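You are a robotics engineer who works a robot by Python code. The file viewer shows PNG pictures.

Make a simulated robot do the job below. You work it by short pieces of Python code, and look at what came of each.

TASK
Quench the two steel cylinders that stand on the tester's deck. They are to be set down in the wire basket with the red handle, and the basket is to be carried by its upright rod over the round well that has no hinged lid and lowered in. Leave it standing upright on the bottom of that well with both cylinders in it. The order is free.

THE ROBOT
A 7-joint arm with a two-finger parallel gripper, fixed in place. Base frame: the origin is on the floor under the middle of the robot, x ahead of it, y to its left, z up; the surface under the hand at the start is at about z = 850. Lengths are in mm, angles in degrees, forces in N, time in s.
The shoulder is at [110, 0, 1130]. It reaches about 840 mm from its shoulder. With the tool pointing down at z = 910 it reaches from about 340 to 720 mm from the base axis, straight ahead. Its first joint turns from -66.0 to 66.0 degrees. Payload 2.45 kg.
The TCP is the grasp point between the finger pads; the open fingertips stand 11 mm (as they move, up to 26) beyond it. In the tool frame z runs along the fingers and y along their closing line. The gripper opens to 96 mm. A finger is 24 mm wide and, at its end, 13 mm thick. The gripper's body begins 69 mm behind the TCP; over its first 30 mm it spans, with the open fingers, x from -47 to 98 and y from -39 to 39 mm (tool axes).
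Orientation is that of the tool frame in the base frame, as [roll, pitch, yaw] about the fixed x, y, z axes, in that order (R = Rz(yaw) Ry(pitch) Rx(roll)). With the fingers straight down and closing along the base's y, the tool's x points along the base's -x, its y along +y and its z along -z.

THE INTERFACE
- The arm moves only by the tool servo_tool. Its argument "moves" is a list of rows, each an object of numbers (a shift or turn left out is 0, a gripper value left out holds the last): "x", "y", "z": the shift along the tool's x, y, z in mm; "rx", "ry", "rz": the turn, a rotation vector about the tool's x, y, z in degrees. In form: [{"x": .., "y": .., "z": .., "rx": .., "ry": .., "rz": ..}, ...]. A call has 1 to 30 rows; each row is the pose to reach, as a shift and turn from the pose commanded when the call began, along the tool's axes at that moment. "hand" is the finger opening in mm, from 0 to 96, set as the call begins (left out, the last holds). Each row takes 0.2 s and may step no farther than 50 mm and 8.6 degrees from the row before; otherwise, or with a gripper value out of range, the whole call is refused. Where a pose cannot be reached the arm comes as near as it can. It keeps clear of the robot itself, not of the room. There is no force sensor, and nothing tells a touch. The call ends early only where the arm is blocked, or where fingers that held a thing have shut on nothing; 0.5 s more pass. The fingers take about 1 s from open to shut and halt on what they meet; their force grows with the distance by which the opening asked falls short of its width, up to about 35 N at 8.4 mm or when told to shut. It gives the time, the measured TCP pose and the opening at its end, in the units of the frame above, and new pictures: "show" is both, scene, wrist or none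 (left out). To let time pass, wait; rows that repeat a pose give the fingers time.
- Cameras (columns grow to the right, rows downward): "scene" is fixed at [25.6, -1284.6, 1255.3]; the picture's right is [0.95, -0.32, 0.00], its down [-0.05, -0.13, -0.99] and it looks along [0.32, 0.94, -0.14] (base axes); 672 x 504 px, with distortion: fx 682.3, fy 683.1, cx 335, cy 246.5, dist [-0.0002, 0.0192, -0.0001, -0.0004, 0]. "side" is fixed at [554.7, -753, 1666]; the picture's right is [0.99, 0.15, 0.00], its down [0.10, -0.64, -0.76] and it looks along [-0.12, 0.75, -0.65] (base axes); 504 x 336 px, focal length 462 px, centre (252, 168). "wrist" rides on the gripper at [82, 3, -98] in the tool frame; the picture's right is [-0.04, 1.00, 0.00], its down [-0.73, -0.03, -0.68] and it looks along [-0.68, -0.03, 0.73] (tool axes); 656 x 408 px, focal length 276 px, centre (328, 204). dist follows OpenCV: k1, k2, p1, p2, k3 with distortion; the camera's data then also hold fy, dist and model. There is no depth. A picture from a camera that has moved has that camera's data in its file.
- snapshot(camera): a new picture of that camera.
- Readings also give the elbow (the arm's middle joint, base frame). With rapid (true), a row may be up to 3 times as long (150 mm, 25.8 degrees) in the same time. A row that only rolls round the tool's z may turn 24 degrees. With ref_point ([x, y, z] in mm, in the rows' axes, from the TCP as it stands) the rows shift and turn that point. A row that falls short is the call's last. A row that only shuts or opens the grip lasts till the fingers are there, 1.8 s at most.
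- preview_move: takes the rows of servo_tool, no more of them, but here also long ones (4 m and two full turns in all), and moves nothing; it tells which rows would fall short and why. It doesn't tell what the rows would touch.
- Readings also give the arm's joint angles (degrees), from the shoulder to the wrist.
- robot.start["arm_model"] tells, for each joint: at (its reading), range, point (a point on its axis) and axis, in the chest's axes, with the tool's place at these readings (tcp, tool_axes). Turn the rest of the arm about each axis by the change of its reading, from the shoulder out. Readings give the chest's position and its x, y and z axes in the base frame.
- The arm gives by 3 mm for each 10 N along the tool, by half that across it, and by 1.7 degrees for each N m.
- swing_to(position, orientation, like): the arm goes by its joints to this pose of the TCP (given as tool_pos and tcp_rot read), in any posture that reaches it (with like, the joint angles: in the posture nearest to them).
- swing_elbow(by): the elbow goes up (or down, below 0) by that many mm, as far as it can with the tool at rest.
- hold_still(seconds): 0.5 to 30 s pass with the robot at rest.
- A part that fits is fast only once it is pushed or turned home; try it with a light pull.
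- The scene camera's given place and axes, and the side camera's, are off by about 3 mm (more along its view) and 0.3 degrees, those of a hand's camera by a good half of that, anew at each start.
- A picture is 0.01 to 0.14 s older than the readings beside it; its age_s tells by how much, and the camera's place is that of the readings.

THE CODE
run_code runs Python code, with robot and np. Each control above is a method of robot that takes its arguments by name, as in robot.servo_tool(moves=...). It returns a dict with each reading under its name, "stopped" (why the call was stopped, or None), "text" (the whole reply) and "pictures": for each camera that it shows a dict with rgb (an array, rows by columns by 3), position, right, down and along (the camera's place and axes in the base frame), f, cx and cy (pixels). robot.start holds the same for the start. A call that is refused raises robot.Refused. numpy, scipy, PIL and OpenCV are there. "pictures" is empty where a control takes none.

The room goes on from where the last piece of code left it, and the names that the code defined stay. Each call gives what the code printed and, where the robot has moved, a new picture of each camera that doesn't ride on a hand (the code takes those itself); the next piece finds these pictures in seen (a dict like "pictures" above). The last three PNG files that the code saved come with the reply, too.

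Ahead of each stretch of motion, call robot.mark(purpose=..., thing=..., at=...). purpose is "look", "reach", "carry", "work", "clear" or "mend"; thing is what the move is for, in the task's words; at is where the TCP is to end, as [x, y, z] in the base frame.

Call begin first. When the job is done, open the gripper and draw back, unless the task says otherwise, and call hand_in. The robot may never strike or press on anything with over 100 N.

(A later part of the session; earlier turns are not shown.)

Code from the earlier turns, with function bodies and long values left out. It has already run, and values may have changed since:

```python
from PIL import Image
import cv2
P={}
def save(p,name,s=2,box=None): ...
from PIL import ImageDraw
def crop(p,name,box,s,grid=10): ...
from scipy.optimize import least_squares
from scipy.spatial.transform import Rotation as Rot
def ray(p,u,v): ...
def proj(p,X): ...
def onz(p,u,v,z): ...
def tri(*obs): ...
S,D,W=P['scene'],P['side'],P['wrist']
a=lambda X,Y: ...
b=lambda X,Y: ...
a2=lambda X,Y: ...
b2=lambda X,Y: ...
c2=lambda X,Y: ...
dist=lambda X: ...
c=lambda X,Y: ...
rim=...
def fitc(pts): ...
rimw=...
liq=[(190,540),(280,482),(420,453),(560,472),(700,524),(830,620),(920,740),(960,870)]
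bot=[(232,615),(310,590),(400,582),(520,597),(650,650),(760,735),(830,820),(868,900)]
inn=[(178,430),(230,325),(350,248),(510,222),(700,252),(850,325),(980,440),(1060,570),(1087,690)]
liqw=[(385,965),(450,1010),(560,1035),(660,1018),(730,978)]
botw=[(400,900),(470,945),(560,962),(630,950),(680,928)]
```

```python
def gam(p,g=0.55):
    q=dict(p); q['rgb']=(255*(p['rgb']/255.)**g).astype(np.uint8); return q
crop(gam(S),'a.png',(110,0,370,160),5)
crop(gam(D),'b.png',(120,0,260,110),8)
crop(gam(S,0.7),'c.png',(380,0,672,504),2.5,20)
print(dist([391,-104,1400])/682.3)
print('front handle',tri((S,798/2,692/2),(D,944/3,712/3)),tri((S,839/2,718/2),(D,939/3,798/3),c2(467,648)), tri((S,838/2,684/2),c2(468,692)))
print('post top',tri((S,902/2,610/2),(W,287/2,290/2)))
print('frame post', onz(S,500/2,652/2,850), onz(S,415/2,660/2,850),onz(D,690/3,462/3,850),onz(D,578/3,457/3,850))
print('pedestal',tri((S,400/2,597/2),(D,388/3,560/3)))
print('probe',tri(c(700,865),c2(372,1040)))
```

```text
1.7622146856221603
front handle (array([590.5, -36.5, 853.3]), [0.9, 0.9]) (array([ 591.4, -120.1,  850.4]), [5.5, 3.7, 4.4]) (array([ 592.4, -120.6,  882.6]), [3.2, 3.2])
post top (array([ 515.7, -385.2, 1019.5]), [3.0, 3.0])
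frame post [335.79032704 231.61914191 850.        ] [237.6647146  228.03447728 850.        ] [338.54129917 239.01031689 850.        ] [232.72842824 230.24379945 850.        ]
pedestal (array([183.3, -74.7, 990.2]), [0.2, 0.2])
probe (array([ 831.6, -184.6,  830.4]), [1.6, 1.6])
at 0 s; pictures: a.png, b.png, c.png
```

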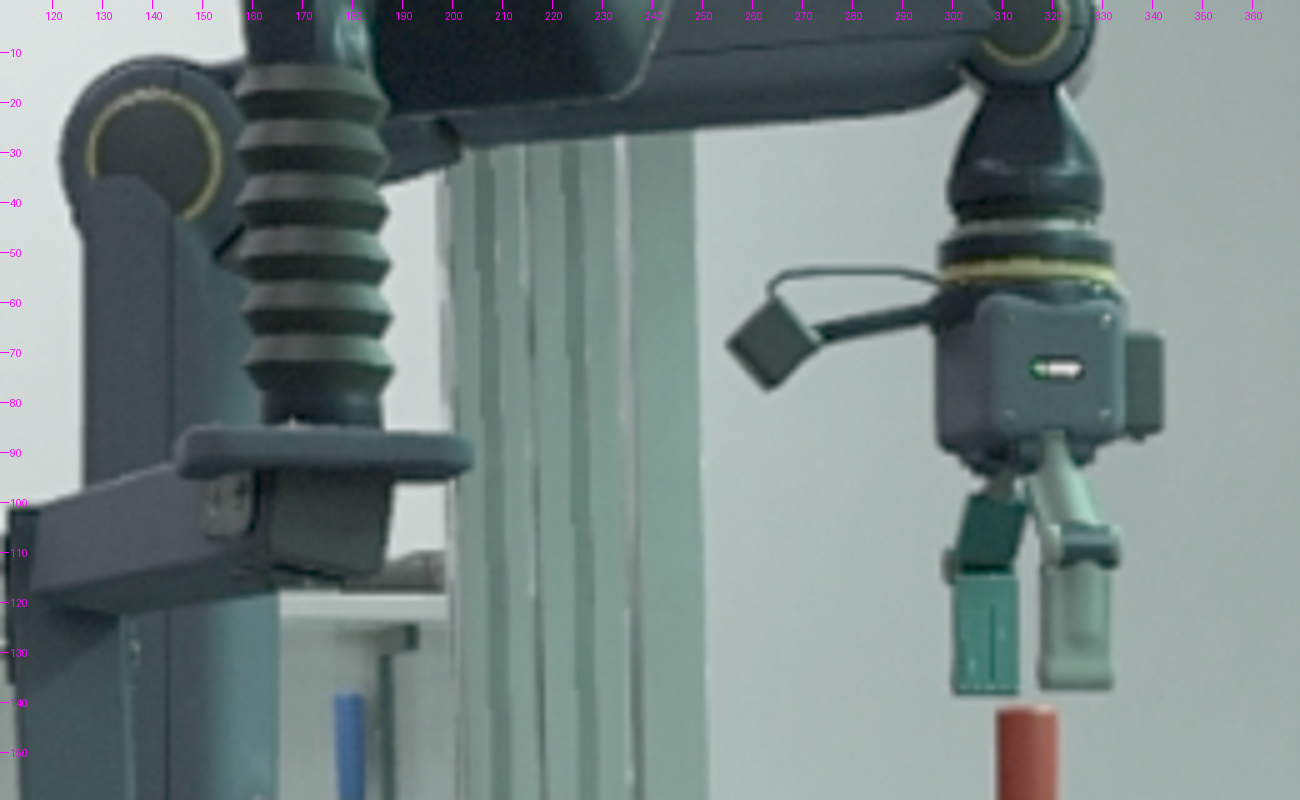

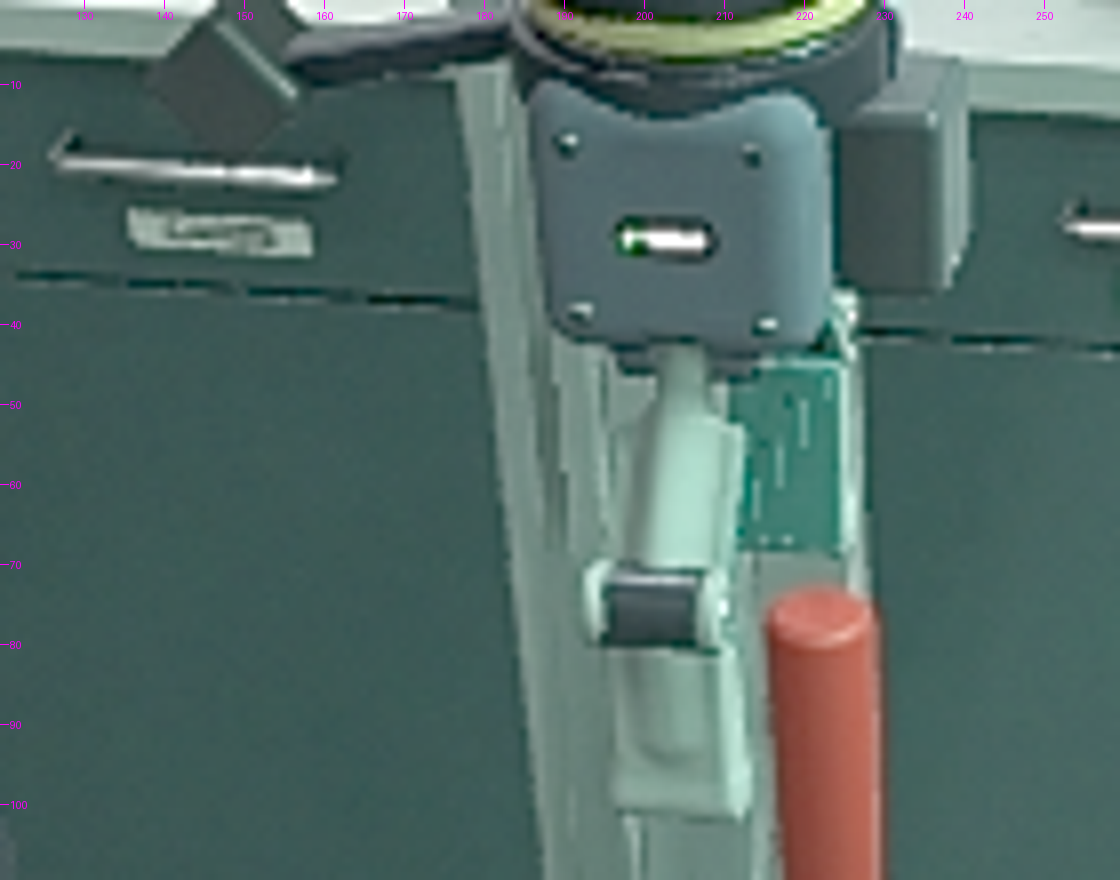

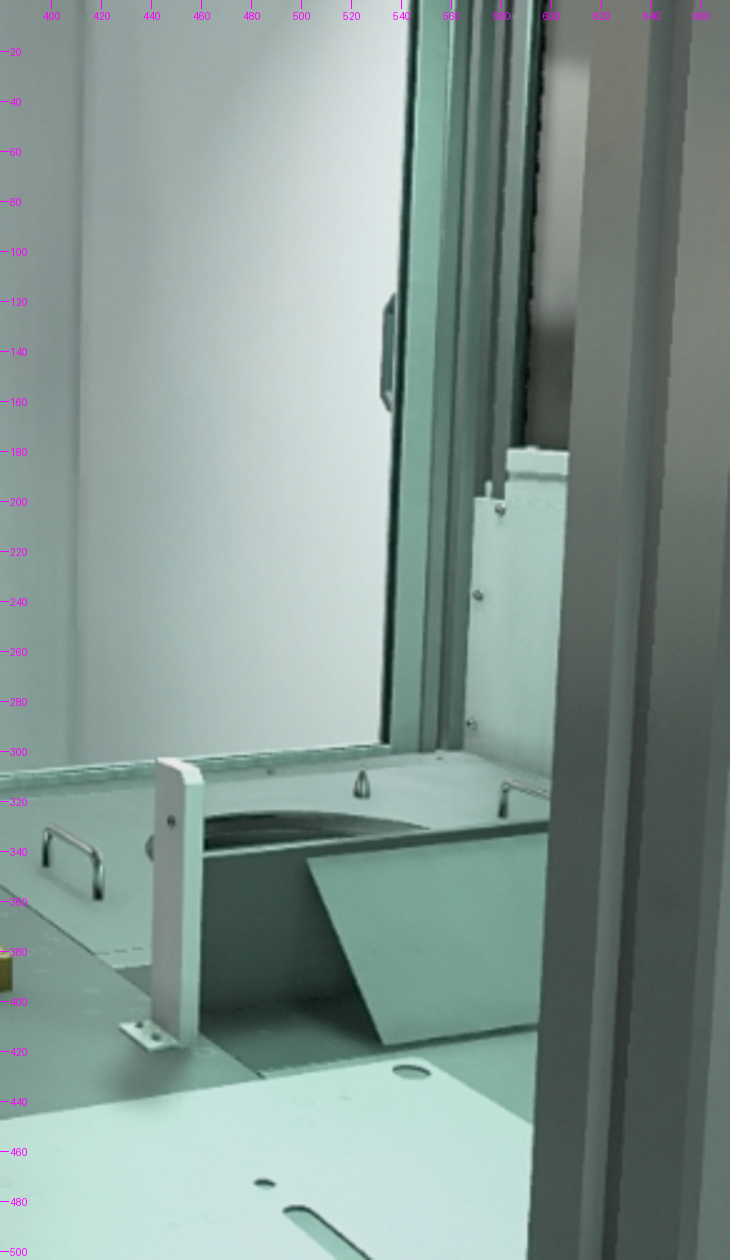

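```python
AM=robot.start['arm_model']; CH=np.array(robot.start['chest position'])
PT=np.array(AM['point'])+CH; AX=np.array(AM['axis']); AX/=np.linalg.norm(AX,axis=1)[:,None]; Q0=np.array(AM['at']); RG=np.array(AM['range'])
T0=np.array(AM['tcp'])+CH; R0=np.array(AM['tool_axes']).T
def fk(q):
    R=np.eye(3);t=np.zeros(3);pts=[]
    for i in range(7):
        pts.append(R@PT[i]+t)
        Ri=Rot.from_rotvec(AX[i]*np.radians(q[i]-Q0[i])).as_matrix()
        t=R@(PT[i]-Ri@PT[i])+t; R=R@Ri
    return R@T0+t,R@R0,np.array(pts)
def ik(p,R,q0=Q0,w3=0.02):
    def f(q):
        t,Rq,_=fk(q); return np.r_[t-p,200*Rot.from_matrix(Rq@R.T).as_rotvec(),w3*q[2]]
    r=least_squares(f,np.clip(q0,RG[:,0]+.01,RG[:,1]-.01),bounds=(RG[:,0],RG[:,1]),xtol=1e-6,ftol=1e-6)
    return r.x,np.linalg.norm(r.fun[:6])
def ori(psi,t):
    psi,t=np.radians([psi,t]);u=np.array([np.cos(psi),np.sin(psi),0]);ez=np.array([0,0,1.])
    z=-np.cos(t)*ez-np.sin(t)*u;x=np.cos(t)*u-np.sin(t)*ez
    return np.c_[x,np.cross(z,x),z]
def boxpts(x,y,z,s=6):
    g=np.array(np.meshgrid(*[np.linspace(a,b,max(2,int(abs(b-a)/s)+1)) for a,b in (x,y,z)],indexing='ij'))
    m=np.ones(g.shape[1:],bool);m[1:-1,1:-1,1:-1]=False
    return g[:,m].T
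def tipz(g): return 26-(60.8-np.sqrt(60.8**2-(g/2-8)**2))
def handpts(g):
    tz=tipz(g);L=[]
    for s in(1,-1):
        L.append(boxpts((-12,12),(s*g/2,s*(g/2+13)),(tz-44,tz),4))
        L.append(boxpts((-14,14),(s*g/2,s*(g/2+20)),(tz-58,tz-38),5))
        for k in np.linspace(0,1,6):
            y=(1-k)*(g/2+10)+k*18;z=(1-k)*(tz-50)-k*80
            L.append(boxpts((-12,12),(s*(y-9),s*(y+9)),(z-2,z+2)))
    L.append(boxpts((-30,30),(-39,39),(-135,-69)));L.append(boxpts((-47,-30),(-22,22),(-120,-78)))
    L.append(boxpts((70,106),(-20,24),(-130,-86)));L.append(boxpts((30,70),(-10,14),(-132,-104)))
    th=np.linspace(0,2*np.pi,30)
    for z in np.arange(-250,-134,8): L.append(np.c_[35*np.cos(th),35*np.sin(th),z+0*th])
    return np.vstack(L)
def segd(X,a,b):
    a=np.array(a,float);b=np.array(b,float);k=np.clip((X-a)@(b-a)/((b-a)@(b-a)),0,1)
    return np.linalg.norm(X-a-k[:,None]*(b-a),axis=1)
BC=np.array([399.5,-70.])
def rodd(X):
    x,y=BC
    return np.min([segd(X,(x,y+59,878),(x,y+58,1021))-3,segd(X,(x,y+58,1021),(x,y,1080))-3,segd(X,(x,y,1080),(x,y,1181))-3,
      np.hypot(np.maximum(np.linalg.norm(X[:,:2]-BC,axis=1)-11.5,0),np.maximum(np.abs(X[:,2]-1225)-45,0))],axis=0)
def rimd(X): return np.hypot(np.linalg.norm(X[:,:2]-BC,axis=1)-59,np.maximum(X[:,2]-899,0))-2
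HP={}
def clear(p,R,g,q0=Q0):
    if g not in HP: HP[g]=handpts(g)
    X=HP[g]@R.T+p;q,e=ik(p,R,q0);_,_,J=fk(q)
    F=np.linspace(J[4],J[5],25)
    sh=min((segd(X,(110,0,1000),(110,0,1130))-62).min(),(segd(X,J[1],J[3])-45).min(),(segd(X,(110,0,1000),(110,0,1001))-85).min())
    return dict(rod=round(rodd(X).min()),fore=round(rodd(F).min()-40),rim=round(rimd(X).min()),deck=round(X[:,2].min()-850),self=round(sh),err=round(e,1),q=q.round())
for psi in (240,250,260,270):
  for t in (15,20,25):
    p=np.array([BC[0]+12,BC[1]-22,890]);print('A',psi,t,clear(p,ori(psi,t),38),clear(np.array([359,-200,888.]),ori(psi,t),50)['q'])
for psi in (120,130,140,150):
  for t in (15,20,25,30):
    p=np.array([BC[0]-22,BC[1]+12,890]);print('B',psi,t,clear(p,ori(psi,t),38),clear(np.array([359,62,888.]),ori(psi,t),50)['err'])
```

```text
A 240 15 {'rod': 27, 'fore': 19, 'rim': -2, 'deck': 13, 'self': 164, 'err': np.float64(0.0), 'q': array([  27.,   34.,    0.,  131.,   48.,   20., -133.])} [  48.   37.    0.  125.   33.   27. -139.]
A 240 20 {'rod': 42, 'fore': 35, 'rim': -2, 'deck': 12, 'self': 164, 'err': np.float64(0.0), 'q': array([  31.,   36.,    0.,  131.,   56.,   24., -145.])} [  51.   38.    0.  124.   38.   31. -146.]
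A 240 25 {'rod': 44, 'fore': 51, 'rim': -2, 'deck': 12, 'self': 166, 'err': np.float64(0.0), 'q': array([  34.,   37.,    0.,  130.,   62.,   29., -153.])} [  54.   40.    0.  122.   41.   36. -152.]
A 250 15 {'rod': 30, 'fore': 18, 'rim': -2, 'deck': 13, 'self': 170, 'err': np.float64(0.0), 'q': array([  27.,   35.,    0.,  129.,   41.,   23., -136.])} [  48.   37.    0.  123.   28.   29. -143.]
A 250 20 {'rod': 45, 'fore': 34, 'rim': -2, 'deck': 12, 'self': 172, 'err': np.float64(0.0), 'q': array([  30.,   36.,    0.,  128.,   47.,   27., -145.])} [  50.   39.    0.  121.   32.   34. -149.]
A 250 25 {'rod': 48, 'fore': 49, 'rim': -2, 'deck': 12, 'self': 174, 'err': np.float64(0.0), 'q': array([  33.,   38.,    0.,  127.,   51.,   32., -152.])} [  53.   41.    0.  119.   34.   39. -153.]
A 260 15 {'rod': 32, 'fore': 16, 'rim': -2, 'deck': 13, 'self': 175, 'err': np.float64(0.0), 'q': array([  27.,   36.,    0.,  127.,   34.,   26., -139.])} [  47.   38.    0.  122.   23.   32. -148.]
A 260 20 {'rod': 47, 'fore': 31, 'rim': -2, 'deck': 12, 'self': 178, 'err': np.float64(0.0), 'q': array([  30.,   37.,    0.,  125.,   39.,   30., -146.])} [  49.   40.    0.  119.   26.   37. -152.]
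A 260 25 {'rod': 54, 'fore': 45, 'rim': -2, 'deck': 12, 'self': 182, 'err': np.float64(0.0), 'q': array([  33.,   39.,    0.,  124.,   43.,   35., -152.])} [  51.   42.    0.  116.   28.   42. -156.]
A 270 15 {'rod': 34, 'fore': 13, 'rim': -1, 'deck': 13, 'self': 179, 'err': np.float64(0.0), 'q': array([  26.,   37.,    0.,  125.,   29.,   29., -143.])} [  46.   39.    0.  120.   19.   34. -153.]
A 270 20 {'rod': 49, 'fore': 27, 'rim': -1, 'deck': 12, 'self': 184, 'err': np.float64(0.0), 'q': array([  29.,   38.,    0.,  123.,   33.,   33., -149.])} [  48.   41.    0.  117.   21.   40. -156.]
A 270 25 {'rod': 57, 'fore': 39, 'rim': -2, 'deck': 12, 'self': 188, 'err': np.float64(0.0), 'q': array([  31.,   40.,    0.,  121.,   35.,   38., -153.])} [  50.   43.    0.  114.   23.   45. -159.]
B 120 15 {'rod': 0, 'fore': 32, 'rim': -1, 'deck': 13, 'self': 104, 'err': np.float64(0.0), 'q': array([  2.,  30.,  -0., 145.,  75., -13., -18.])} 0.0
B 120 20 {'rod': -2, 'fore': 44, 'rim': -1, 'deck': 12, 'self': 104, 'err': np.float64(0.0), 'q': array([ -1.,  32.,  -0., 146.,  66., -19.,  -5.])} 0.0
B 120 25 {'rod': 0, 'fore': 52, 'rim': -2, 'deck': 12, 'self': 104, 'err': np.float64(2.6), 'q': array([ -2.,  33.,   4., 147.,  67., -27.,  -2.])} 0.0
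B 120 30 {'rod': 0, 'fore': 58, 'rim': -2, 'deck': 12, 'self': 102, 'err': np.float64(5.8), 'q': array([ -3.,  36.,   7., 147.,  69., -35.,   0.])} 0.0
B 130 15 {'rod': 1, 'fore': 32, 'rim': -2, 'deck': 13, 'self': 83, 'err': np.float64(0.0), 'q': array([  4.,  30.,  -0., 146.,  57., -13., -11.])} 0.0
B 130 20 {'rod': 1, 'fore': 35, 'rim': -2, 'deck': 12, 'self': 81, 'err': np.float64(5.5), 'q': array([  9.,  32.,   9., 147.,  62., -22., -13.])} 0.0
B 130 25 {'rod': 5, 'fore': 31, 'rim': -1, 'deck': 12, 'self': 81, 'err': np.float64(12.2), 'q': array([ 11.,  34.,  16., 147.,  65., -32., -13.])} 3.4
B 130 30 {'rod': 5, 'fore': 30, 'rim': -2, 'deck': 12, 'self': 82, 'err': np.float64(17.6), 'q': array([ 11.,  38.,  20., 147.,  66., -41., -10.])} 6.5
B 140 15 {'rod': 1, 'fore': 29, 'rim': -1, 'deck': 13, 'self': 67, 'err': np.float64(2.0), 'q': array([ 11.,  30.,   5., 147.,  50., -14., -17.])} 0.3
B 140 20 {'rod': 7, 'fore': 24, 'rim': 0, 'deck': 12, 'self': 63, 'err': np.float64(11.7), 'q': array([ 20.,  33.,  19., 147.,  60., -25., -25.])} 4.4
B 140 25 {'rod': 8, 'fore': 17, 'rim': -1, 'deck': 12, 'self': 61, 'err': np.float64(20.6), 'q': array([ 23.,  36.,  26., 147.,  62., -35., -25.])} 7.2
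B 140 30 {'rod': 8, 'fore': 9, 'rim': -1, 'deck': 12, 'self': 61, 'err': np.float64(28.3), 'q': array([ 23.,  40.,  30., 147.,  62., -44., -22.])} 8.6
B 150 15 {'rod': 5, 'fore': 24, 'rim': -1, 'deck': 13, 'self': 55, 'err': np.float64(5.2), 'q': array([ 20.,  31.,  13., 147.,  50., -16., -30.])} 6.1
B 150 20 {'rod': 9, 'fore': 21, 'rim': -1, 'deck': 12, 'self': 50, 'err': np.float64(16.4), 'q': array([ 30.,  34.,  26., 147.,  57., -26., -37.])} 12.4
B 150 25 {'rod': 9, 'fore': 17, 'rim': -2, 'deck': 12, 'self': 47, 'err': np.float64(27.1), 'q': array([ 35.,  38.,  34., 147.,  58., -35., -38.])} 17.5
B 150 30 {'rod': 9, 'fore': 11, 'rim': -2, 'deck': 12, 'self': 47, 'err': np.float64(37.0), 'q': array([ 35.,  42.,  38., 147.,  58., -45., -36.])} 21.0
at 0 s; pictures: none, as the robot has not moved
```

```python
def onx(p,u,v,x):
    o,d=ray(p,u,v); return o+d*(x-o[0])/d[0]
tp=np.array(robot.start['tool_pos'])
for n,(u,v),x in [('knR',(1020,447),14),('knR out',(1066,455),14),('knL',(279,466),14),('knL out',(236,475),14),('tipR in',(864,304),12),('tipR out',(920,306),12),('tipL in',(438,320),12),('tipL out',(382,325),12),('padtopR',(950,440),12)]:
    print(n,(onx(W,u/2,v/2,tp[0]-x)-tp).round(1))
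crop(gam(W,0.7),'a.png',(400,130,560,360),5)
r=robot.preview_move(moves=[{'z':-20},{'z':-20,'y':100},{'z':200,'y':170,'x':30}])
print(r)
```

```text
knR [-14.   61.   35.7]
knR out [-14.   67.4  37.6]
knL [-14.  -62.8  35.5]
knL out [-14.  -69.3  37.3]
tipR in [-12.   49.1 -11.7]
tipR out [-12.   61.3 -10.1]
tipL in [-12.  -49.7 -11. ]
tipL out [-12.  -62.5  -9.6]
padtopR [-12.   51.9  31.8]
{'stopped': None, 'text': 'every row is in reach', 'every row is in reach': '', 'pictures': {}}
at 0 s; pictures: scene, side, a.png
```

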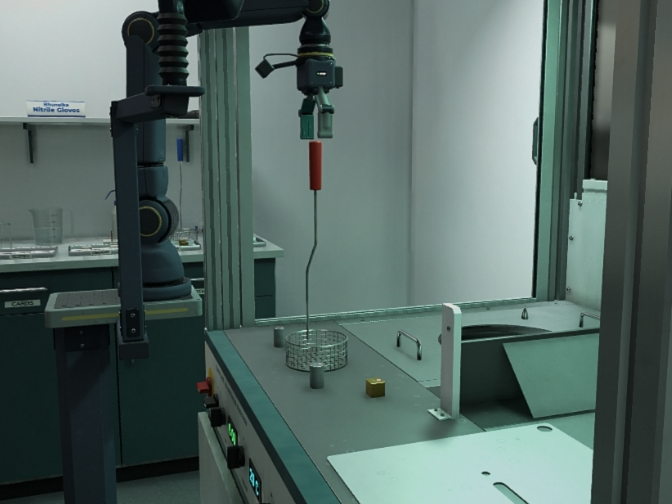

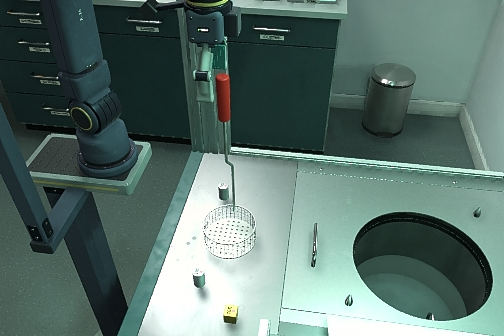

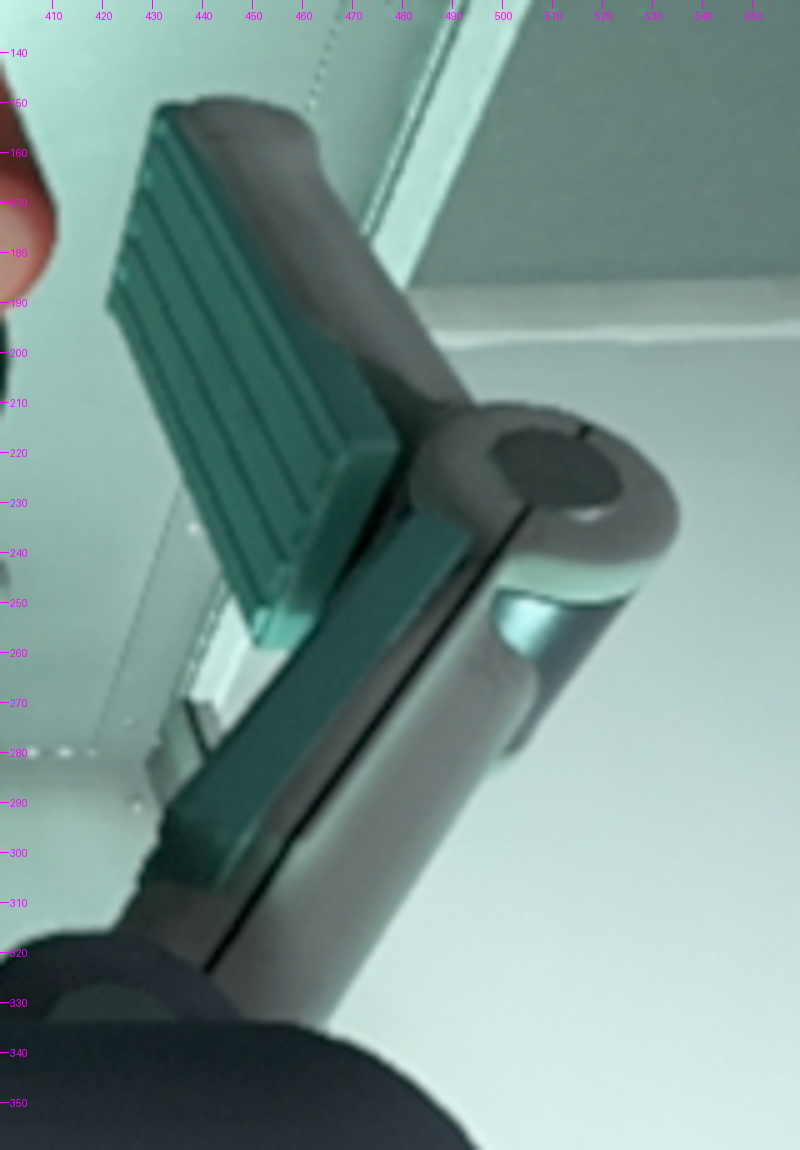

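```python
def handpts(g):
    tz=tipz(g);L=[]
    th=np.linspace(0,2*np.pi,13)
    for s in(1,-1):
        L.append(boxpts((-12,12),(s*g/2,s*(g/2+14)),(tz-44,tz),5))
        for x in(-14,-7,0,7,14): L.append(np.c_[x+0*th,s*(g/2+13.5)+7.5*np.cos(th),tz-47+7.5*np.sin(th)])
        for k in np.linspace(0.1,1,6):
            y=(1-k)*(g/2+13.5)+k*18;z=(1-k)*(tz-47)-k*80
            L.append(boxpts((-12,12),(s*(y-10),s*(y+6)),(z-2,z+2),8))
    L.append(boxpts((-30,30),(-39,39),(-135,-69),8));L.append(boxpts((-47,-30),(-22,22),(-120,-78),8))
    L.append(boxpts((70,106),(-20,24),(-130,-86),9));L.append(boxpts((30,70),(-10,14),(-132,-104),10))
    th=np.linspace(0,2*np.pi,24)
    for z in np.arange(-250,-134,10): L.append(np.c_[35*np.cos(th),35*np.sin(th),z+0*th])
    return np.vstack(L)
HP={}
def gpose(xy,psi,t,zg=884.):
    R=ori(psi,t); return np.r_[xy,zg]-10*R[:,2],R
uv=lambda a:np.array([np.cos(np.radians(a)),np.sin(np.radians(a))])
for psi in (240,250,260):
  for off,t in ((-16,25),(-16,30),(-14,28),(-16,34),(18,20),(18,24)):
    print(psi,off,t,clear(*gpose(BC+off*uv(psi),psi,t),34))
for psi in (90,100,110,120,130):
    p,R=gpose([359,62],psi,30);X=handpts(50)@R.T+p
    print('B',psi,clear(p,R,50),X[X[:,1].argmax()].round())
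for psi in (200,220,250):
    p,R=gpose([359,-200],psi,22);X=handpts(50)@R.T+p
    print('A',psi,clear(p,R,50))
for psi in (166,180,200,220):
 for t in (45,55,65):
  R=ori(psi,t)
  print('H',psi,t,clear(np.r_[BC,1235],R,50),'\n    ',[(lambda r:(r[0].round(),round(r[1],1)))(ik(np.array(p),ori(175,t))) for p in ([810,-70,1300],[810,-70,1005])])
```

```text
240 -16 25 {'rod': 15, 'fore': 30, 'rim': 11, 'deck': 15, 'self': 152, 'err': np.float64(0.0), 'q': array([  29.,   35.,    0.,  135.,   70.,   27., -158.])}
240 -16 30 {'rod': 14, 'fore': 46, 'rim': 11, 'deck': 15, 'self': 154, 'err': np.float64(0.0), 'q': array([  33.,   37.,    0.,  135.,   73.,   31., -164.])}
240 -14 28 {'rod': 16, 'fore': 42, 'rim': 13, 'deck': 15, 'self': 153, 'err': np.float64(0.0), 'q': array([  32.,   36.,    0.,  135.,   72.,   30., -162.])}
240 -16 34 {'rod': 14, 'fore': 59, 'rim': 11, 'deck': 15, 'self': 155, 'err': np.float64(0.0), 'q': array([  35.,   39.,    0.,  134.,   75.,   35., -168.])}
240 18 20 {'rod': 47, 'fore': 45, 'rim': 6, 'deck': 15, 'self': 152, 'err': np.float64(0.0), 'q': array([  32.,   33.,    0.,  135.,   60.,   23., -150.])}
240 18 24 {'rod': 49, 'fore': 58, 'rim': 4, 'deck': 15, 'self': 153, 'err': np.float64(0.0), 'q': array([  35.,   35.,    0.,  135.,   64.,   27., -157.])}
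250 -16 25 {'rod': 19, 'fore': 28, 'rim': 11, 'deck': 15, 'self': 161, 'err': np.float64(0.0), 'q': array([  29.,   36.,    0.,  132.,   59.,   29., -155.])}
250 -16 30 {'rod': 19, 'fore': 44, 'rim': 11, 'deck': 15, 'self': 164, 'err': np.float64(0.0), 'q': array([  32.,   38.,    0.,  131.,   61.,   34., -161.])}
250 -14 28 {'rod': 21, 'fore': 39, 'rim': 13, 'deck': 15, 'self': 163, 'err': np.float64(0.0), 'q': array([  31.,   37.,    0.,  132.,   60.,   32., -159.])}
250 -16 34 {'rod': 18, 'fore': 56, 'rim': 11, 'deck': 15, 'self': 167, 'err': np.float64(0.0), 'q': array([  35.,   40.,    0.,  130.,   62.,   38., -164.])}
250 18 20 {'rod': 47, 'fore': 42, 'rim': 6, 'deck': 15, 'self': 162, 'err': np.float64(0.0), 'q': array([  32.,   35.,    0.,  132.,   49.,   26., -149.])}
250 18 24 {'rod': 53, 'fore': 55, 'rim': 4, 'deck': 15, 'self': 165, 'err': np.float64(0.0), 'q': array([  35.,   36.,    0.,  131.,   52.,   30., -154.])}
260 -16 25 {'rod': 23, 'fore': 24, 'rim': 11, 'deck': 15, 'self': 169, 'err': np.float64(0.0), 'q': array([  28.,   37.,    0.,  129.,   49.,   32., -155.])}
260 -16 30 {'rod': 22, 'fore': 39, 'rim': 11, 'deck': 15, 'self': 174, 'err': np.float64(0.0), 'q': array([  31.,   39.,    0.,  128.,   51.,   37., -159.])}
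260 -14 28 {'rod': 24, 'fore': 35, 'rim': 13, 'deck': 15, 'self': 172, 'err': np.float64(0.0), 'q': array([  31.,   38.,    0.,  128.,   50.,   35., -157.])}
260 -16 34 {'rod': 22, 'fore': 50, 'rim': 11, 'deck': 15, 'self': 176, 'err': np.float64(0.0), 'q': array([  34.,   41.,    0.,  126.,   52.,   41., -162.])}
260 18 20 {'rod': 47, 'fore': 38, 'rim': 6, 'deck': 15, 'self': 171, 'err': np.float64(0.0), 'q': array([  31.,   36.,    0.,  128.,   40.,   30., -149.])}
260 18 24 {'rod': 56, 'fore': 49, 'rim': 4, 'deck': 15, 'self': 175, 'err': np.float64(0.0), 'q': array([  34.,   37.,    0.,  127.,   43.,   33., -153.])}
B 90 {'rod': 53, 'fore': 158, 'rim': 54, 'deck': 16, 'self': 141, 'err': np.float64(0.0), 'q': array([-35.,  38.,  -0., 131., -42.,  37., 165.])} [339. 224. 952.]
B 100 {'rod': 59, 'fore': 161, 'rim': 59, 'deck': 16, 'self': 136, 'err': np.float64(0.0), 'q': array([-37.,  37.,  -0., 135., -52.,  35., 167.])} [355. 226. 952.]
B 110 {'rod': 63, 'fore': 163, 'rim': 61, 'deck': 16, 'self': 131, 'err': np.float64(0.0), 'q': array([-39.,  36.,  -0., 138., -63.,  32., 170.])} [326. 222. 952.]
B 120 {'rod': 67, 'fore': 163, 'rim': 56, 'deck': 16, 'self': 123, 'err': np.float64(0.0), 'q': array([-49.,  36., -10., 142., -72.,  25., 172.])} [299. 214. 952.]
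B 130 {'rod': 62, 'fore': 163, 'rim': 50, 'deck': 16, 'self': 107, 'err': np.float64(4.6), 'q': array([-64.,  38., -26., 145., -79.,  14., 172.])} [273. 201. 952.]
A 200 {'rod': 133, 'fore': 141, 'rim': 35, 'deck': 17, 'self': 151, 'err': np.float64(0.0), 'q': array([  54.,   34.,    0.,  135.,   79.,   21., -151.])}
A 220 {'rod': 140, 'fore': 146, 'rim': 43, 'deck': 17, 'self': 169, 'err': np.float64(0.0), 'q': array([  54.,   36.,    0.,  129.,   55.,   27., -146.])}
A 250 {'rod': 150, 'fore': 140, 'rim': 60, 'deck': 17, 'self': 189, 'err': np.float64(0.0), 'q': array([  52.,   39.,    0.,  120.,   32.,   37., -150.])}
H 166 45 {'rod': 14, 'fore': 144, 'rim': 309, 'deck': 360, 'self': 117, 'err': np.float64(0.0), 'q': array([ 13., -33.,   0., 134.,  -1.,  35.,   1.])} 
     [(array([ 6., 55.,  4., 10., -3., 68., -1.]), np.float64(10.9)), (array([ 6., 56., -0., 66.,  3., 14., -4.]), np.float64(0.0))]
H 166 55 {'rod': 14, 'fore': 148, 'rim': 305, 'deck': 347, 'self': 98, 'err': np.float64(0.0), 'q': array([ 13., -38.,   0., 141.,  -1.,  21.,   2.])} 
     [(array([ 6., 42.,  0., 39.,  1., 44., -1.]), np.float64(0.0)), (array([  6.,  54.,   0.,  75., -11.,  -4.,  11.]), np.float64(0.0))]
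H 166 65 {'rod': 14, 'fore': 152, 'rim': 282, 'deck': 325, 'self': 88, 'err': np.float64(6.2), 'q': array([ 49., -44.,  17., 147.,  71.,  27., -68.])} 
     [(array([ 6., 35.,  0., 57.,  3., 22., -3.]), np.float64(0.0)), (array([  6.,  55.,   0.,  81.,  -3., -21.,   2.]), np.float64(0.0))]
H 180 45 {'rod': 14, 'fore': 144, 'rim': 309, 'deck': 360, 'self': 117, 'err': np.float64(0.0), 'q': array([ 27., -31.,  -0., 133.,  30.,  41., -44.])} 
     [(array([ 6., 55.,  4., 10., -3., 68., -1.]), np.float64(10.9)), (array([ 6., 56., -0., 66.,  3., 14., -4.]), np.float64(0.0))]
H 180 55 {'rod': 14, 'fore': 148, 'rim': 305, 'deck': 347, 'self': 98, 'err': np.float64(0.0), 'q': array([ 32., -35.,  -0., 140.,  50.,  35., -64.])} 
     [(array([ 6., 42.,  0., 39.,  1., 44., -1.]), np.float64(0.0)), (array([  6.,  54.,   0.,  75., -11.,  -4.,  11.]), np.float64(0.0))]
H 180 65 {'rod': 14, 'fore': 153, 'rim': 282, 'deck': 325, 'self': 87, 'err': np.float64(1.1), 'q': array([ 41., -37.,   2., 147.,  76.,  37., -90.])} 
     [(array([ 6., 35.,  0., 57.,  3., 22., -3.]), np.float64(0.0)), (array([  6.,  55.,   0.,  81.,  -3., -21.,   2.]), np.float64(0.0))]
H 200 45 {'rod': 14, 'fore': 144, 'rim': 309, 'deck': 360, 'self': 139, 'err': np.float64(0.0), 'q': array([ 40., -24.,  -0., 128.,  46.,  59., -79.])} 
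     [(array([ 6., 55.,  4., 10., -3., 68., -1.]), np.float64(10.9)), (array([ 6., 56., -0., 66.,  3., 14., -4.]), np.float64(0.0))]
H 200 55 {'rod': 14, 'fore': 148, 'rim': 305, 'deck': 347, 'self': 125, 'err': np.float64(0.0), 'q': array([ 47., -25.,  -0., 135.,  60.,  60., -94.])} 
     [(array([ 6., 42.,  0., 39.,  1., 44., -1.]), np.float64(0.0)), (array([  6.,  54.,   0.,  75., -11.,  -4.,  11.]), np.float64(0.0))]
H 200 65 {'rod': 14, 'fore': 153, 'rim': 282, 'deck': 325, 'self': 115, 'err': np.float64(0.0), 'q': array([  53.,  -24.,   -0.,  141.,   74.,   64., -109.])} 
     [(array([ 6., 35.,  0., 57.,  3., 22., -3.]), np.float64(0.0)), (array([  6.,  55.,   0.,  81.,  -3., -21.,   2.]), np.float64(0.0))]
H 220 45 {'rod': 14, 'fore': 144, 'rim': 309, 'deck': 360, 'self': 176, 'err': np.float64(0.0), 'q': array([ 45., -14.,  -0., 121.,  47.,  74., -99.])} 
     [(array([ 6., 55.,  4., 10., -3., 68., -1.]), np.float64(10.9)), (array([ 6., 56., -0., 66.,  3., 14., -4.]), np.float64(0.0))]
H 220 55 {'rod': 14, 'fore': 148, 'rim': 305, 'deck': 347, 'self': 169, 'err': np.float64(0.0), 'q': array([  50.,  -13.,   -0.,  126.,   57.,   77., -109.])} 
     [(array([ 6., 42.,  0., 39.,  1., 44., -1.]), np.float64(0.0)), (array([  6.,  54.,   0.,  75., -11.,  -4.,  11.]), np.float64(0.0))]
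H 220 65 {'rod': 14, 'fore': 153, 'rim': 282, 'deck': 325, 'self': 163, 'err': np.float64(0.0), 'q': array([  55.,  -10.,   -0.,  130.,   66.,   82., -119.])} 
     [(array([ 6., 35.,  0., 57.,  3., 22., -3.]), np.float64(0.0)), (array([  6.,  55.,   0.,  81.,  -3., -21.,   2.]), np.float64(0.0))]
at 0 s; pictures: none, as the robot has not moved
```

```python
for az in (230,240,250,290,300,310,320):
  for off,t in ((-16,28),(-16,35),(-16,42),(18,22),(18,28)):
    print(az,off,t,clear(*gpose(BC+off*uv(az),az-180,-t),34))
for psi in (180,200,220,240):
    p,R=gpose([359,62],psi,-35)
    print('B',psi,clear(p,R,50))
for psi in (250,260,340,350,60,75,90):
    p,R=gpose([359,62],psi,26);X=handpts(50)@R.T+p
    print('B+',psi,clear(p,R,50,np.array([0,30,0,130,20,40,-140 if psi>200 else 140])),X[X[:,1].argmax()].round())
```

```text
230 -16 28 {'rod': 1, 'fore': 41, 'rim': 11, 'deck': 15, 'self': 143, 'err': np.float64(0.0), 'q': array([ 31.,  35.,  -0., 138.,  87.,  28.,  14.])}
230 -16 35 {'rod': 1, 'fore': 63, 'rim': 11, 'deck': 15, 'self': 143, 'err': np.float64(0.0), 'q': array([ 36.,  38.,  -0., 138.,  89.,  35.,   6.])}
230 -16 42 {'rod': 7, 'fore': 84, 'rim': 10, 'deck': 15, 'self': 146, 'err': np.float64(0.0), 'q': array([ 41.,  42.,  -0., 137.,  89.,  42.,   1.])}
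230 18 22 {'rod': 0, 'fore': 53, 'rim': 5, 'deck': 15, 'self': 141, 'err': np.float64(0.0), 'q': array([ 34.,  33.,  -0., 139.,  76.,  23.,  22.])}
230 18 28 {'rod': 3, 'fore': 74, 'rim': 2, 'deck': 15, 'self': 141, 'err': np.float64(0.0), 'q': array([ 38.,  35.,  -0., 139.,  80.,  28.,  13.])}
240 -16 28 {'rod': -2, 'fore': 40, 'rim': 11, 'deck': 15, 'self': 153, 'err': np.float64(0.0), 'q': array([ 31.,  36.,  -0., 135.,  73.,  29.,  18.])}
240 -16 35 {'rod': -1, 'fore': 62, 'rim': 11, 'deck': 15, 'self': 156, 'err': np.float64(0.0), 'q': array([ 36.,  39.,  -0., 134.,  75.,  36.,  11.])}
240 -16 42 {'rod': 9, 'fore': 82, 'rim': 10, 'deck': 15, 'self': 161, 'err': np.float64(0.0), 'q': array([ 40.,  43.,  -0., 133.,  75.,  43.,   6.])}
240 18 22 {'rod': -1, 'fore': 52, 'rim': 5, 'deck': 15, 'self': 153, 'err': np.float64(0.0), 'q': array([ 34.,  34.,  -0., 135.,  62.,  25.,  26.])}
240 18 28 {'rod': 4, 'fore': 72, 'rim': 2, 'deck': 15, 'self': 155, 'err': np.float64(0.0), 'q': array([ 38.,  36.,  -0., 134.,  66.,  31.,  18.])}
250 -16 28 {'rod': -2, 'fore': 37, 'rim': 11, 'deck': 15, 'self': 163, 'err': np.float64(0.0), 'q': array([ 31.,  37.,  -0., 132.,  60.,  32.,  21.])}
250 -16 35 {'rod': -1, 'fore': 58, 'rim': 11, 'deck': 15, 'self': 168, 'err': np.float64(0.0), 'q': array([ 35.,  40.,  -0., 130.,  62.,  39.,  15.])}
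250 -16 42 {'rod': 11, 'fore': 77, 'rim': 10, 'deck': 15, 'self': 172, 'err': np.float64(0.0), 'q': array([ 39.,  44.,  -0., 128.,  63.,  45.,  11.])}
250 18 22 {'rod': 0, 'fore': 49, 'rim': 5, 'deck': 15, 'self': 163, 'err': np.float64(0.0), 'q': array([ 33.,  35.,  -0., 131.,  51.,  28.,  29.])}
250 18 28 {'rod': 6, 'fore': 67, 'rim': 2, 'deck': 15, 'self': 168, 'err': np.float64(0.0), 'q': array([ 37.,  38.,  -0., 130.,  54.,  34.,  22.])}
290 -16 28 {'rod': 0, 'fore': 11, 'rim': 11, 'deck': 15, 'self': 165, 'err': np.float64(0.0), 'q': array([ 26.,  41.,  -0., 120.,  28.,  44.,  19.])}
290 -16 35 {'rod': -3, 'fore': 26, 'rim': 11, 'deck': 15, 'self': 172, 'err': np.float64(0.0), 'q': array([ 28.,  45.,  -0., 116.,  29.,  51.,  17.])}
290 -16 42 {'rod': 11, 'fore': 41, 'rim': 10, 'deck': 15, 'self': 181, 'err': np.float64(0.0), 'q': array([ 31.,  49.,  -0., 111.,  30.,  59.,  15.])}
290 18 22 {'rod': -1, 'fore': 18, 'rim': 5, 'deck': 15, 'self': 173, 'err': np.float64(0.0), 'q': array([ 27.,  40.,  -0., 118.,  23.,  41.,  23.])}
290 18 28 {'rod': 6, 'fore': 31, 'rim': 2, 'deck': 15, 'self': 180, 'err': np.float64(0.0), 'q': array([ 29.,  43.,  -0., 114.,  24.,  48.,  20.])}
300 -16 28 {'rod': 0, 'fore': 2, 'rim': 11, 'deck': 15, 'self': 157, 'err': np.float64(0.0), 'q': array([ 24.,  42.,  -0., 118.,  22.,  46.,  17.])}
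300 -16 35 {'rod': -2, 'fore': 15, 'rim': 11, 'deck': 15, 'self': 167, 'err': np.float64(0.0), 'q': array([ 26.,  46.,  -0., 113.,  23.,  54.,  15.])}
300 -16 42 {'rod': 9, 'fore': 30, 'rim': 10, 'deck': 15, 'self': 179, 'err': np.float64(0.0), 'q': array([ 28.,  50.,  -0., 108.,  24.,  62.,  13.])}
300 18 22 {'rod': 0, 'fore': 8, 'rim': 5, 'deck': 15, 'self': 169, 'err': np.float64(0.0), 'q': array([ 25.,  41.,  -0., 116.,  18.,  43.,  19.])}
300 18 28 {'rod': 5, 'fore': 19, 'rim': 2, 'deck': 15, 'self': 178, 'err': np.float64(0.0), 'q': array([ 27.,  44.,  -0., 111.,  19.,  51.,  17.])}
310 -16 28 {'rod': 0, 'fore': -9, 'rim': 11, 'deck': 15, 'self': 151, 'err': np.float64(0.0), 'q': array([ 22.,  42.,  -0., 116.,  17.,  48.,  14.])}
310 -16 35 {'rod': 1, 'fore': 4, 'rim': 11, 'deck': 15, 'self': 164, 'err': np.float64(0.0), 'q': array([ 24.,  46.,  -0., 110.,  18.,  57.,  12.])}
310 -16 42 {'rod': 6, 'fore': 18, 'rim': 10, 'deck': 15, 'self': 177, 'err': np.float64(0.0), 'q': array([ 25.,  51.,  -0., 105.,  18.,  65.,  11.])}
310 18 22 {'rod': 0, 'fore': -4, 'rim': 5, 'deck': 15, 'self': 166, 'err': np.float64(0.0), 'q': array([ 23.,  42.,  -0., 113.,  14.,  46.,  16.])}
310 18 28 {'rod': 3, 'fore': 7, 'rim': 2, 'deck': 15, 'self': 177, 'err': np.float64(0.0), 'q': array([ 24.,  45.,  -0., 109.,  15.,  53.,  14.])}
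320 -16 28 {'rod': -1, 'fore': -20, 'rim': 11, 'deck': 15, 'self': 147, 'err': np.float64(0.0), 'q': array([ 20.,  43.,  -0., 114.,  12.,  50.,  10.])}
320 -16 35 {'rod': -1, 'fore': -7, 'rim': 11, 'deck': 15, 'self': 162, 'err': np.float64(0.0), 'q': array([ 21.,  47.,  -0., 109.,  13.,  59.,   9.])}
320 -16 42 {'rod': 4, 'fore': 7, 'rim': 10, 'deck': 15, 'self': 174, 'err': np.float64(0.0), 'q': array([ 22.,  52.,  -0., 103.,  13.,  67.,   8.])}
320 18 22 {'rod': -2, 'fore': -15, 'rim': 5, 'deck': 15, 'self': 165, 'err': np.float64(0.0), 'q': array([ 20.,  42.,  -0., 112.,  10.,  47.,  12.])}
320 18 28 {'rod': 1, 'fore': -5, 'rim': 2, 'deck': 15, 'self': 177, 'err': np.float64(0.0), 'q': array([ 21.,  46.,  -0., 107.,  11.,  55.,  10.])}
B 180 {'rod': 26, 'fore': 70, 'rim': 26, 'deck': 16, 'self': 137, 'err': np.float64(0.0), 'q': array([ -9.,  45.,   0., 113.,   6.,  56.,   4.])}
B 200 {'rod': 34, 'fore': 105, 'rim': 36, 'deck': 16, 'self': 140, 'err': np.float64(0.0), 'q': array([-16.,  46.,   0., 113.,  -3.,  57.,  -2.])}
B 220 {'rod': 40, 'fore': 132, 'rim': 34, 'deck': 16, 'self': 134, 'err': np.float64(0.0), 'q': array([-23.,  45.,   0., 115., -12.,  55.,  -7.])}
B 240 {'rod': 38, 'fore': 151, 'rim': 37, 'deck': 16, 'self': 134, 'err': np.float64(0.0), 'q': array([-29.,  43.,   0., 119., -22.,  51., -12.])}
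B+ 250 {'rod': 21, 'fore': 30, 'rim': 25, 'deck': 17, 'self': 97, 'err': np.float64(6.3), 'q': array([ -26.,   40.,  -37.,  147.,   98.,   49., -172.])} [328.  91. 877.]
B+ 260 {'rod': 11, 'fore': 14, 'rim': 23, 'deck': 17, 'self': 111, 'err': np.float64(0.1), 'q': array([  33.,   36.,   26.,  145.,   80.,   11., -172.])} [323.  85. 877.]
B+ 340 {'rod': 13, 'fore': 42, 'rim': 26, 'deck': 17, 'self': 157, 'err': np.float64(0.0), 'q': array([  -5.,   39.,    0.,  123.,   16.,   43., -169.])} [377. 105. 920.]
B+ 350 {'rod': 23, 'fore': 55, 'rim': 25, 'deck': 17, 'self': 161, 'err': np.float64(0.0), 'q': array([  -7.,   40.,    0.,  121.,   11.,   44., -172.])} [369. 107. 920.]
B+ 60 {'rod': 39, 'fore': 131, 'rim': 38, 'deck': 17, 'self': 153, 'err': np.float64(0.0), 'q': array([-26.,  38.,  -0., 125., -22.,  41., 166.])} [420. 208. 963.]
B+ 75 {'rod': 44, 'fore': 140, 'rim': 45, 'deck': 17, 'self': 145, 'err': np.float64(0.0), 'q': array([-30.,  37.,  -0., 129., -31.,  37., 163.])} [380. 218. 963.]
B+ 90 {'rod': 53, 'fore': 147, 'rim': 54, 'deck': 17, 'self': 139, 'err': np.float64(0.0), 'q': array([-33.,  36.,  -0., 133., -42.,  33., 163.])} [339. 219. 963.]
at 0 s; pictures: none, as the robot has not moved
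```

```python
from scipy.interpolate import PchipInterpolator, BSpline
print('sill',onz(W,1000/2,195/2,850),onz(W,1078/2,5/2,850),onz(D,892/3,483/3,850))
CMD={'k':np.array([390.9,-103.5,1283.9,180.,0.]),'q':Q0.copy()}
def plan(keys,v=42,w=7.5,ramp=2.5,start=None,slow=None):
    """B-spline through start and last key, guided by the keys between (x,y,z,psi,tilt)"""
    K=np.vstack([CMD['k'] if start is None else start,np.array(keys,float)]);n=len(K);k=min(2,n-1)
    kn=np.r_[[0]*k,np.linspace(0,1,n-k+1),[1]*k];u=np.linspace(0,1,1500);C=BSpline(kn,K,k)(u)
    d=np.diff(C,axis=0);ds=((np.linalg.norm(d[:,:3],axis=1)/v)**4+(np.linalg.norm(d[:,3:],axis=1)/w)**4)**.25
    if slow: ds=ds*slow(C[1:])
    s=np.r_[0,np.cumsum(ds)];N=int(np.ceil(s[-1]+ramp));r=min(ramp,N/2)
    tt=np.linspace(0,N,N*50+1);vel=np.minimum(1,np.minimum(tt,N-tt)/r);ss=np.cumsum(vel);ss=ss/ss[-1]*s[-1]
    return np.c_[[np.interp(ss[50::50],s,C[:,i]) for i in range(5)]].T
def torows(path):
    p0=CMD['k'][:3];Rc=ori(*CMD['k'][3:]);out=[]
    for k in path:
        d=Rc.T@(k[:3]-p0);rv=np.degrees(Rot.from_matrix(Rc.T@ori(*k[3:])).as_rotvec())
        out.append(dict(zip(['x','y','z','rx','ry','rz'],map(float,np.r_[d,rv]))))
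    return out
def check(path,g,q=None):
    q=CMD['q'] if q is None else q
    for k in path:
        R=ori(*k[3:]);c=clear(k[:3],R,g,q);q=c['q'];X=HP[g]@R.T+k[:3]
        print(k.round().astype(int),'rod',c['rod'],'fore',c['fore'],'rim',c['rim'],'deck',c['deck'],'self',c['self'],'ymax',round(X[:,1].max()),'err',c['err'],q.astype(int))
    return q
def go(path,hand=None,show='wrist'):
    kw={} if hand is None else {'hand':hand}
    r=robot.servo_tool(moves=torows(path),show=show,**kw)
    CMD['k']=np.array(path[-1]);CMD['q']=np.array(r['joint angles'])
    print(r['text']);print('stopped',r['stopped'],'cmd',CMD['k'].round(1),'rot err',np.degrees((Rot.from_euler('xyz',r['tcp_rot'],degrees=True)*Rot.from_matrix(ori(*CMD['k'][3:])).inv()).as_rotvec()).round(2))
    return r
gB=np.r_[gpose([358.5,62],100,20)[0],100,20]
preB=gB+np.r_[-ori(100,20)[:,2]*25+[0,0,35],0,0]
p1=plan([[391,-100,1304,180,0],[388,25,1304,165,0],[368,80,1200,145,0],[360,78,1060,118,8],preB])
qq=check(p1,96);print(robot.preview_move(moves=torows(p1))['text'])
plB=np.r_[gpose(BC+15*uv(262),262,20,886.5)[0],262,20]
p2=plan([gB+[0,0,50,0,0],[345,55,1020,125,6],[322,-10,1045,165,-2],[312,-85,1045,195,-3],[335,-150,1020,235,6],[392,-135,975,260,19],plB+[0,-15,72,0,0]],start=gB)
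qq=check(p2,24,qq);print(len(p2))
```

```text
sill [532.50916706 223.7704625  850.        ] [383.26427213 227.63635725 850.        ] [528.44601503 237.1633906  850.        ]
[ 391 -100 1291  180    0] rod 12 fore 197 rim 380 deck 430 self 142 ymax -31 err 0.0 [ 20  -4   0  89   0  95 -19]
[ 390  -79 1301  177    0] rod 34 fore 205 rim 389 deck 440 self 138 ymax -9 err 0.0 [ 16  -5   0  88   0  97 -13]
[ 390  -42 1304  173    0] rod 25 fore 210 rim 392 deck 443 self 138 ymax 28 err 0.0 [ 9 -6  0 89  0 98 -2]
[ 388   -5 1300  168    0] rod 19 fore 212 rim 388 deck 439 self 136 ymax 65 err 0.0 [ 1 -7  0 91  0 97 11]
[ 384   26 1284  162    0] rod 29 fore 206 rim 373 deck 424 self 141 ymax 96 err 0.0 [-5 -8  0 94  0 94 23]
[ 379   48 1259  156    0] rod 54 fore 193 rim 347 deck 398 self 150 ymax 117 err 0.0 [-10  -9   0 100   0  89  34]
[ 374   63 1229  151    0] rod 70 fore 175 rim 318 deck 368 self 158 ymax 136 err 0.0 [-13 -10   0 107   0  83  43]
[ 370   72 1197  144    1] rod 87 fore 158 rim 289 deck 336 self 161 ymax 155 err 0.0 [-16 -10   0 113  -1  77  52]
[ 367   78 1166  138    2] rod 91 fore 144 rim 260 deck 304 self 150 ymax 169 err 0.0 [-18 -10   0 119  -2  70  60]
[ 364   79 1134  132    4] rod 94 fore 134 rim 231 deck 272 self 139 ymax 180 err 0.0 [-20  -9   0 124  -4  63  69]
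[ 363   79 1102  126    6] rod 97 fore 129 rim 204 deck 240 self 132 ymax 188 err 0.0 [-22  -6   0 129  -7  56  79]
[ 361   78 1071  120    8] rod 96 fore 132 rim 177 deck 208 self 123 ymax 196 err 0.0 [-24  -3   0 133 -11  50  90]
[ 360   77 1039  115   11] rod 93 fore 140 rim 151 deck 176 self 115 ymax 204 err 0.0 [-26   2   0 136 -16  44 103]
[ 358   76 1007  109   14] rod 87 fore 149 rim 128 deck 143 self 109 ymax 211 err 0.0 [-28   8   0 138 -22  39 117]
[357  75 977 104  17] rod 81 fore 157 rim 108 deck 113 self 105 ymax 216 err 0.0 [-31  14   0 138 -29  36 131]
[357  74 958 101  19] rod 76 fore 161 rim 94 deck 94 self 104 ymax 219 err 0.0 [-32  19   0 138 -33  35 140]
[356  74 952 100  20] rod 74 fore 163 rim 89 deck 87 self 104 ymax 220 err 0.0 [-32  21   0 138 -34  34 143]
every row is in reach
[358  65 902 100  20] rod 59 fore 138 rim 59 deck 23 self 133 ymax 211 err 0.0 [-30  31   0 138 -48  26 156]
[357  65 926 101  19] rod 60 fore 149 rim 60 deck 48 self 131 ymax 210 err 0.0 [-30  25   0 139 -41  28 147]
[355  63 959 106  16] rod 62 fore 147 rim 71 deck 80 self 130 ymax 202 err 0.0 [-28  17   0 141 -34  30 132]
[351  60 982 112  13] rod 64 fore 136 rim 85 deck 104 self 126 ymax 192 err 0.0 [-25  10   0 142 -26  31 115]
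[348  56 999 119  10] rod 65 fore 121 rim 95 deck 121 self 122 ymax 179 err 0.0 [-22   5   0 143 -18  32  98]
[ 344   50 1012  126    7] rod 64 fore 107 rim 102 deck 134 self 119 ymax 162 err 0.0 [-18   1   0 143 -12  34  82]
[ 341   41 1021  133    5] rod 62 fore 93 rim 107 deck 145 self 116 ymax 143 err 0.0 [-14  -2   0 143  -7  36  67]
[ 337   31 1029  140    3] rod 59 fore 79 rim 110 deck 152 self 94 ymax 123 err 0.0 [-10  -4   0 143  -4  38  53]
[ 333   20 1034  147    2] rod 58 fore 66 rim 112 deck 157 self 74 ymax 100 err 0.0 [ -6  -5   0 143  -2  41  40]
[ 329    7 1038  154    0] rod 48 fore 55 rim 114 deck 162 self 58 ymax 76 err 0.0 [ -2  -6   0 143   0  43  28]
[ 325   -6 1041  161   -1] rod 39 fore 44 rim 116 deck 165 self 48 ymax 51 err 0.0 [  2  -6   0 143   0  44  17]
[ 322  -20 1043  168   -2] rod 32 fore 35 rim 117 deck 167 self 46 ymax 24 err 0.0 [  6  -7   0 142   0  46   6]
[ 319  -36 1045  175   -2] rod 27 fore 28 rim 118 deck 168 self 47 ymax 5 err 0.0 [ 10  -6   0 142   0  47  -5]
[ 316  -54 1045  183   -3] rod 25 fore 24 rim 118 deck 169 self 47 ymax -13 err 0.0 [ 14  -6   0 141  -1  47 -16]
[ 315  -70 1044  190   -2] rod 27 fore 24 rim 117 deck 167 self 57 ymax -26 err 0.0 [ 18  -5   0 141  -1  46 -27]
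[ 316  -85 1042  197   -2] rod 30 fore 27 rim 115 deck 165 self 74 ymax -38 err 0.0 [ 22  -5   0 141  -1  45 -38]
[ 318  -99 1039  204   -1] rod 34 fore 32 rim 113 deck 163 self 96 ymax -50 err 0.0 [ 25  -3   0 140  -1  44 -49]
[ 321 -111 1035  211    1] rod 39 fore 39 rim 109 deck 159 self 120 ymax -63 err 0.0 [ 28  -2   0 140   1  42 -60]
[ 326 -123 1030  218    2] rod 44 fore 48 rim 106 deck 154 self 133 ymax -75 err 0.0 [ 32   0   0 139   3  41 -73]
[ 331 -132 1025  225    4] rod 48 fore 57 rim 101 deck 148 self 141 ymax -87 err 0.0 [ 34   2   0 137   6  40 -85]
[ 338 -139 1018  232    6] rod 51 fore 65 rim 95 deck 141 self 151 ymax -96 err 0.0 [ 37   5   0 136  10  39 -97]
[ 348 -143 1010  239    9] rod 52 fore 71 rim 87 deck 133 self 161 ymax -102 err 0.0 [  38    9    0  134   14   39 -108]
[ 360 -143 1001  246   12] rod 50 fore 73 rim 77 deck 123 self 169 ymax -107 err 0.0 [  38   13    0  131   18   40 -118]
[ 374 -138  989  252   15] rod 45 fore 71 rim 63 deck 111 self 176 ymax -108 err 0.0 [  38   17    0  128   21   41 -127]
[ 388 -127  977  258   18] rod 37 fore 62 rim 48 deck 99 self 181 ymax -102 err 0.0 [  36   21    0  126   25   43 -134]
[ 395 -111  970  261   20] rod 26 fore 51 rim 41 deck 91 self 181 ymax -87 err 0.0 [  34   23    0  126   27   43 -137]
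[ 397 -103  968  262   20] rod 20 fore 45 rim 41 deck 89 self 180 ymax -80 err 0.0 [  33   24    0  126   27   42 -137]
27
at 0 s; pictures: scene, side
```

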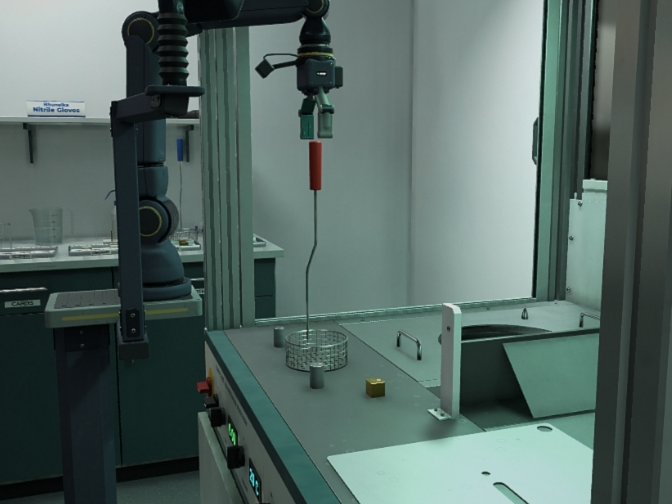

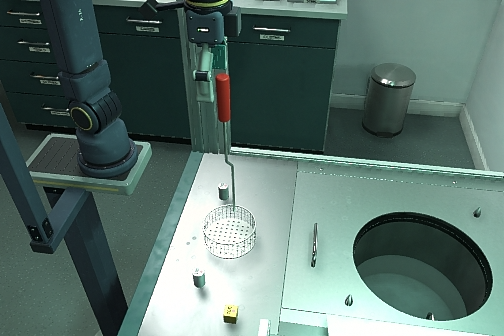

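```python
gB=np.r_[gpose([358.5,61],108,20)[0],108,20]
preB=gB+np.r_[0,0,60,0,0]
p1=plan([[391,-100,1306,180,0],[388,25,1306,168,0],[368,72,1200,148,0],[359,68,1060,122,8],preB])
qq=check(p1[-6:],96)
robot.mark(purpose='reach',thing='left steel cylinder',at=list(map(float,gB[:3])))
r=go(p1)
W1=r['pictures']['wrist'];save(W1,'w.png',2)
```

```text
[ 361   69 1085  127    7] rod 91 fore 120 rim 185 deck 222 self 127 ymax 180 err 0.0 [-21  -6   0 132  -9  52  79]
[ 360   68 1050  122   10] rod 84 fore 128 rim 155 deck 187 self 115 ymax 188 err 0.0 [-23  -2   0 136 -14  45  92]
[ 359   66 1015  116   13] rod 84 fore 139 rim 126 deck 151 self 106 ymax 196 err 0.0 [-26   5   0 139 -22  38 107]
[358  65 981 112  17] rod 78 fore 150 rim 103 deck 117 self 101 ymax 203 err 0.0 [-29  12   0 141 -31  34 124]
[358  64 960 109  19] rod 70 fore 156 rim 90 deck 96 self 101 ymax 207 err 0.0 [-30  17   0 141 -38  32 135]
[357  64 953 108  20] rod 69 fore 158 rim 87 deck 89 self 102 ymax 209 err 0.0 [-31  19   0 141 -40  31 139]
t: 3.6
tool_pos: [356.3, 66.2, 952.9]
tcp_rot: [-179.9, 20.0, 108.1]
finger_gap: 96.0
joint angles: [-7.5, 21.1, 26.3, 140.5, -50.9, 37.8, 150.2]
elbow: [243.6, 34.0, 1421.3]
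joints allow a turn about the tool's z of: [50.0, -340.0]
chest position: [110.1, 0.7, 1129.8]
chest axes: [[1.0, 0.0, 0.0], [0.0, 1.0, 0.0], [0.0, 0.0, 1.0]]
stopped None cmd [357.4  64.3 953.4 108.   20. ] rot err [-0.03  0.09  0.07]
at 4 s; pictures: scene, side, w.png
```

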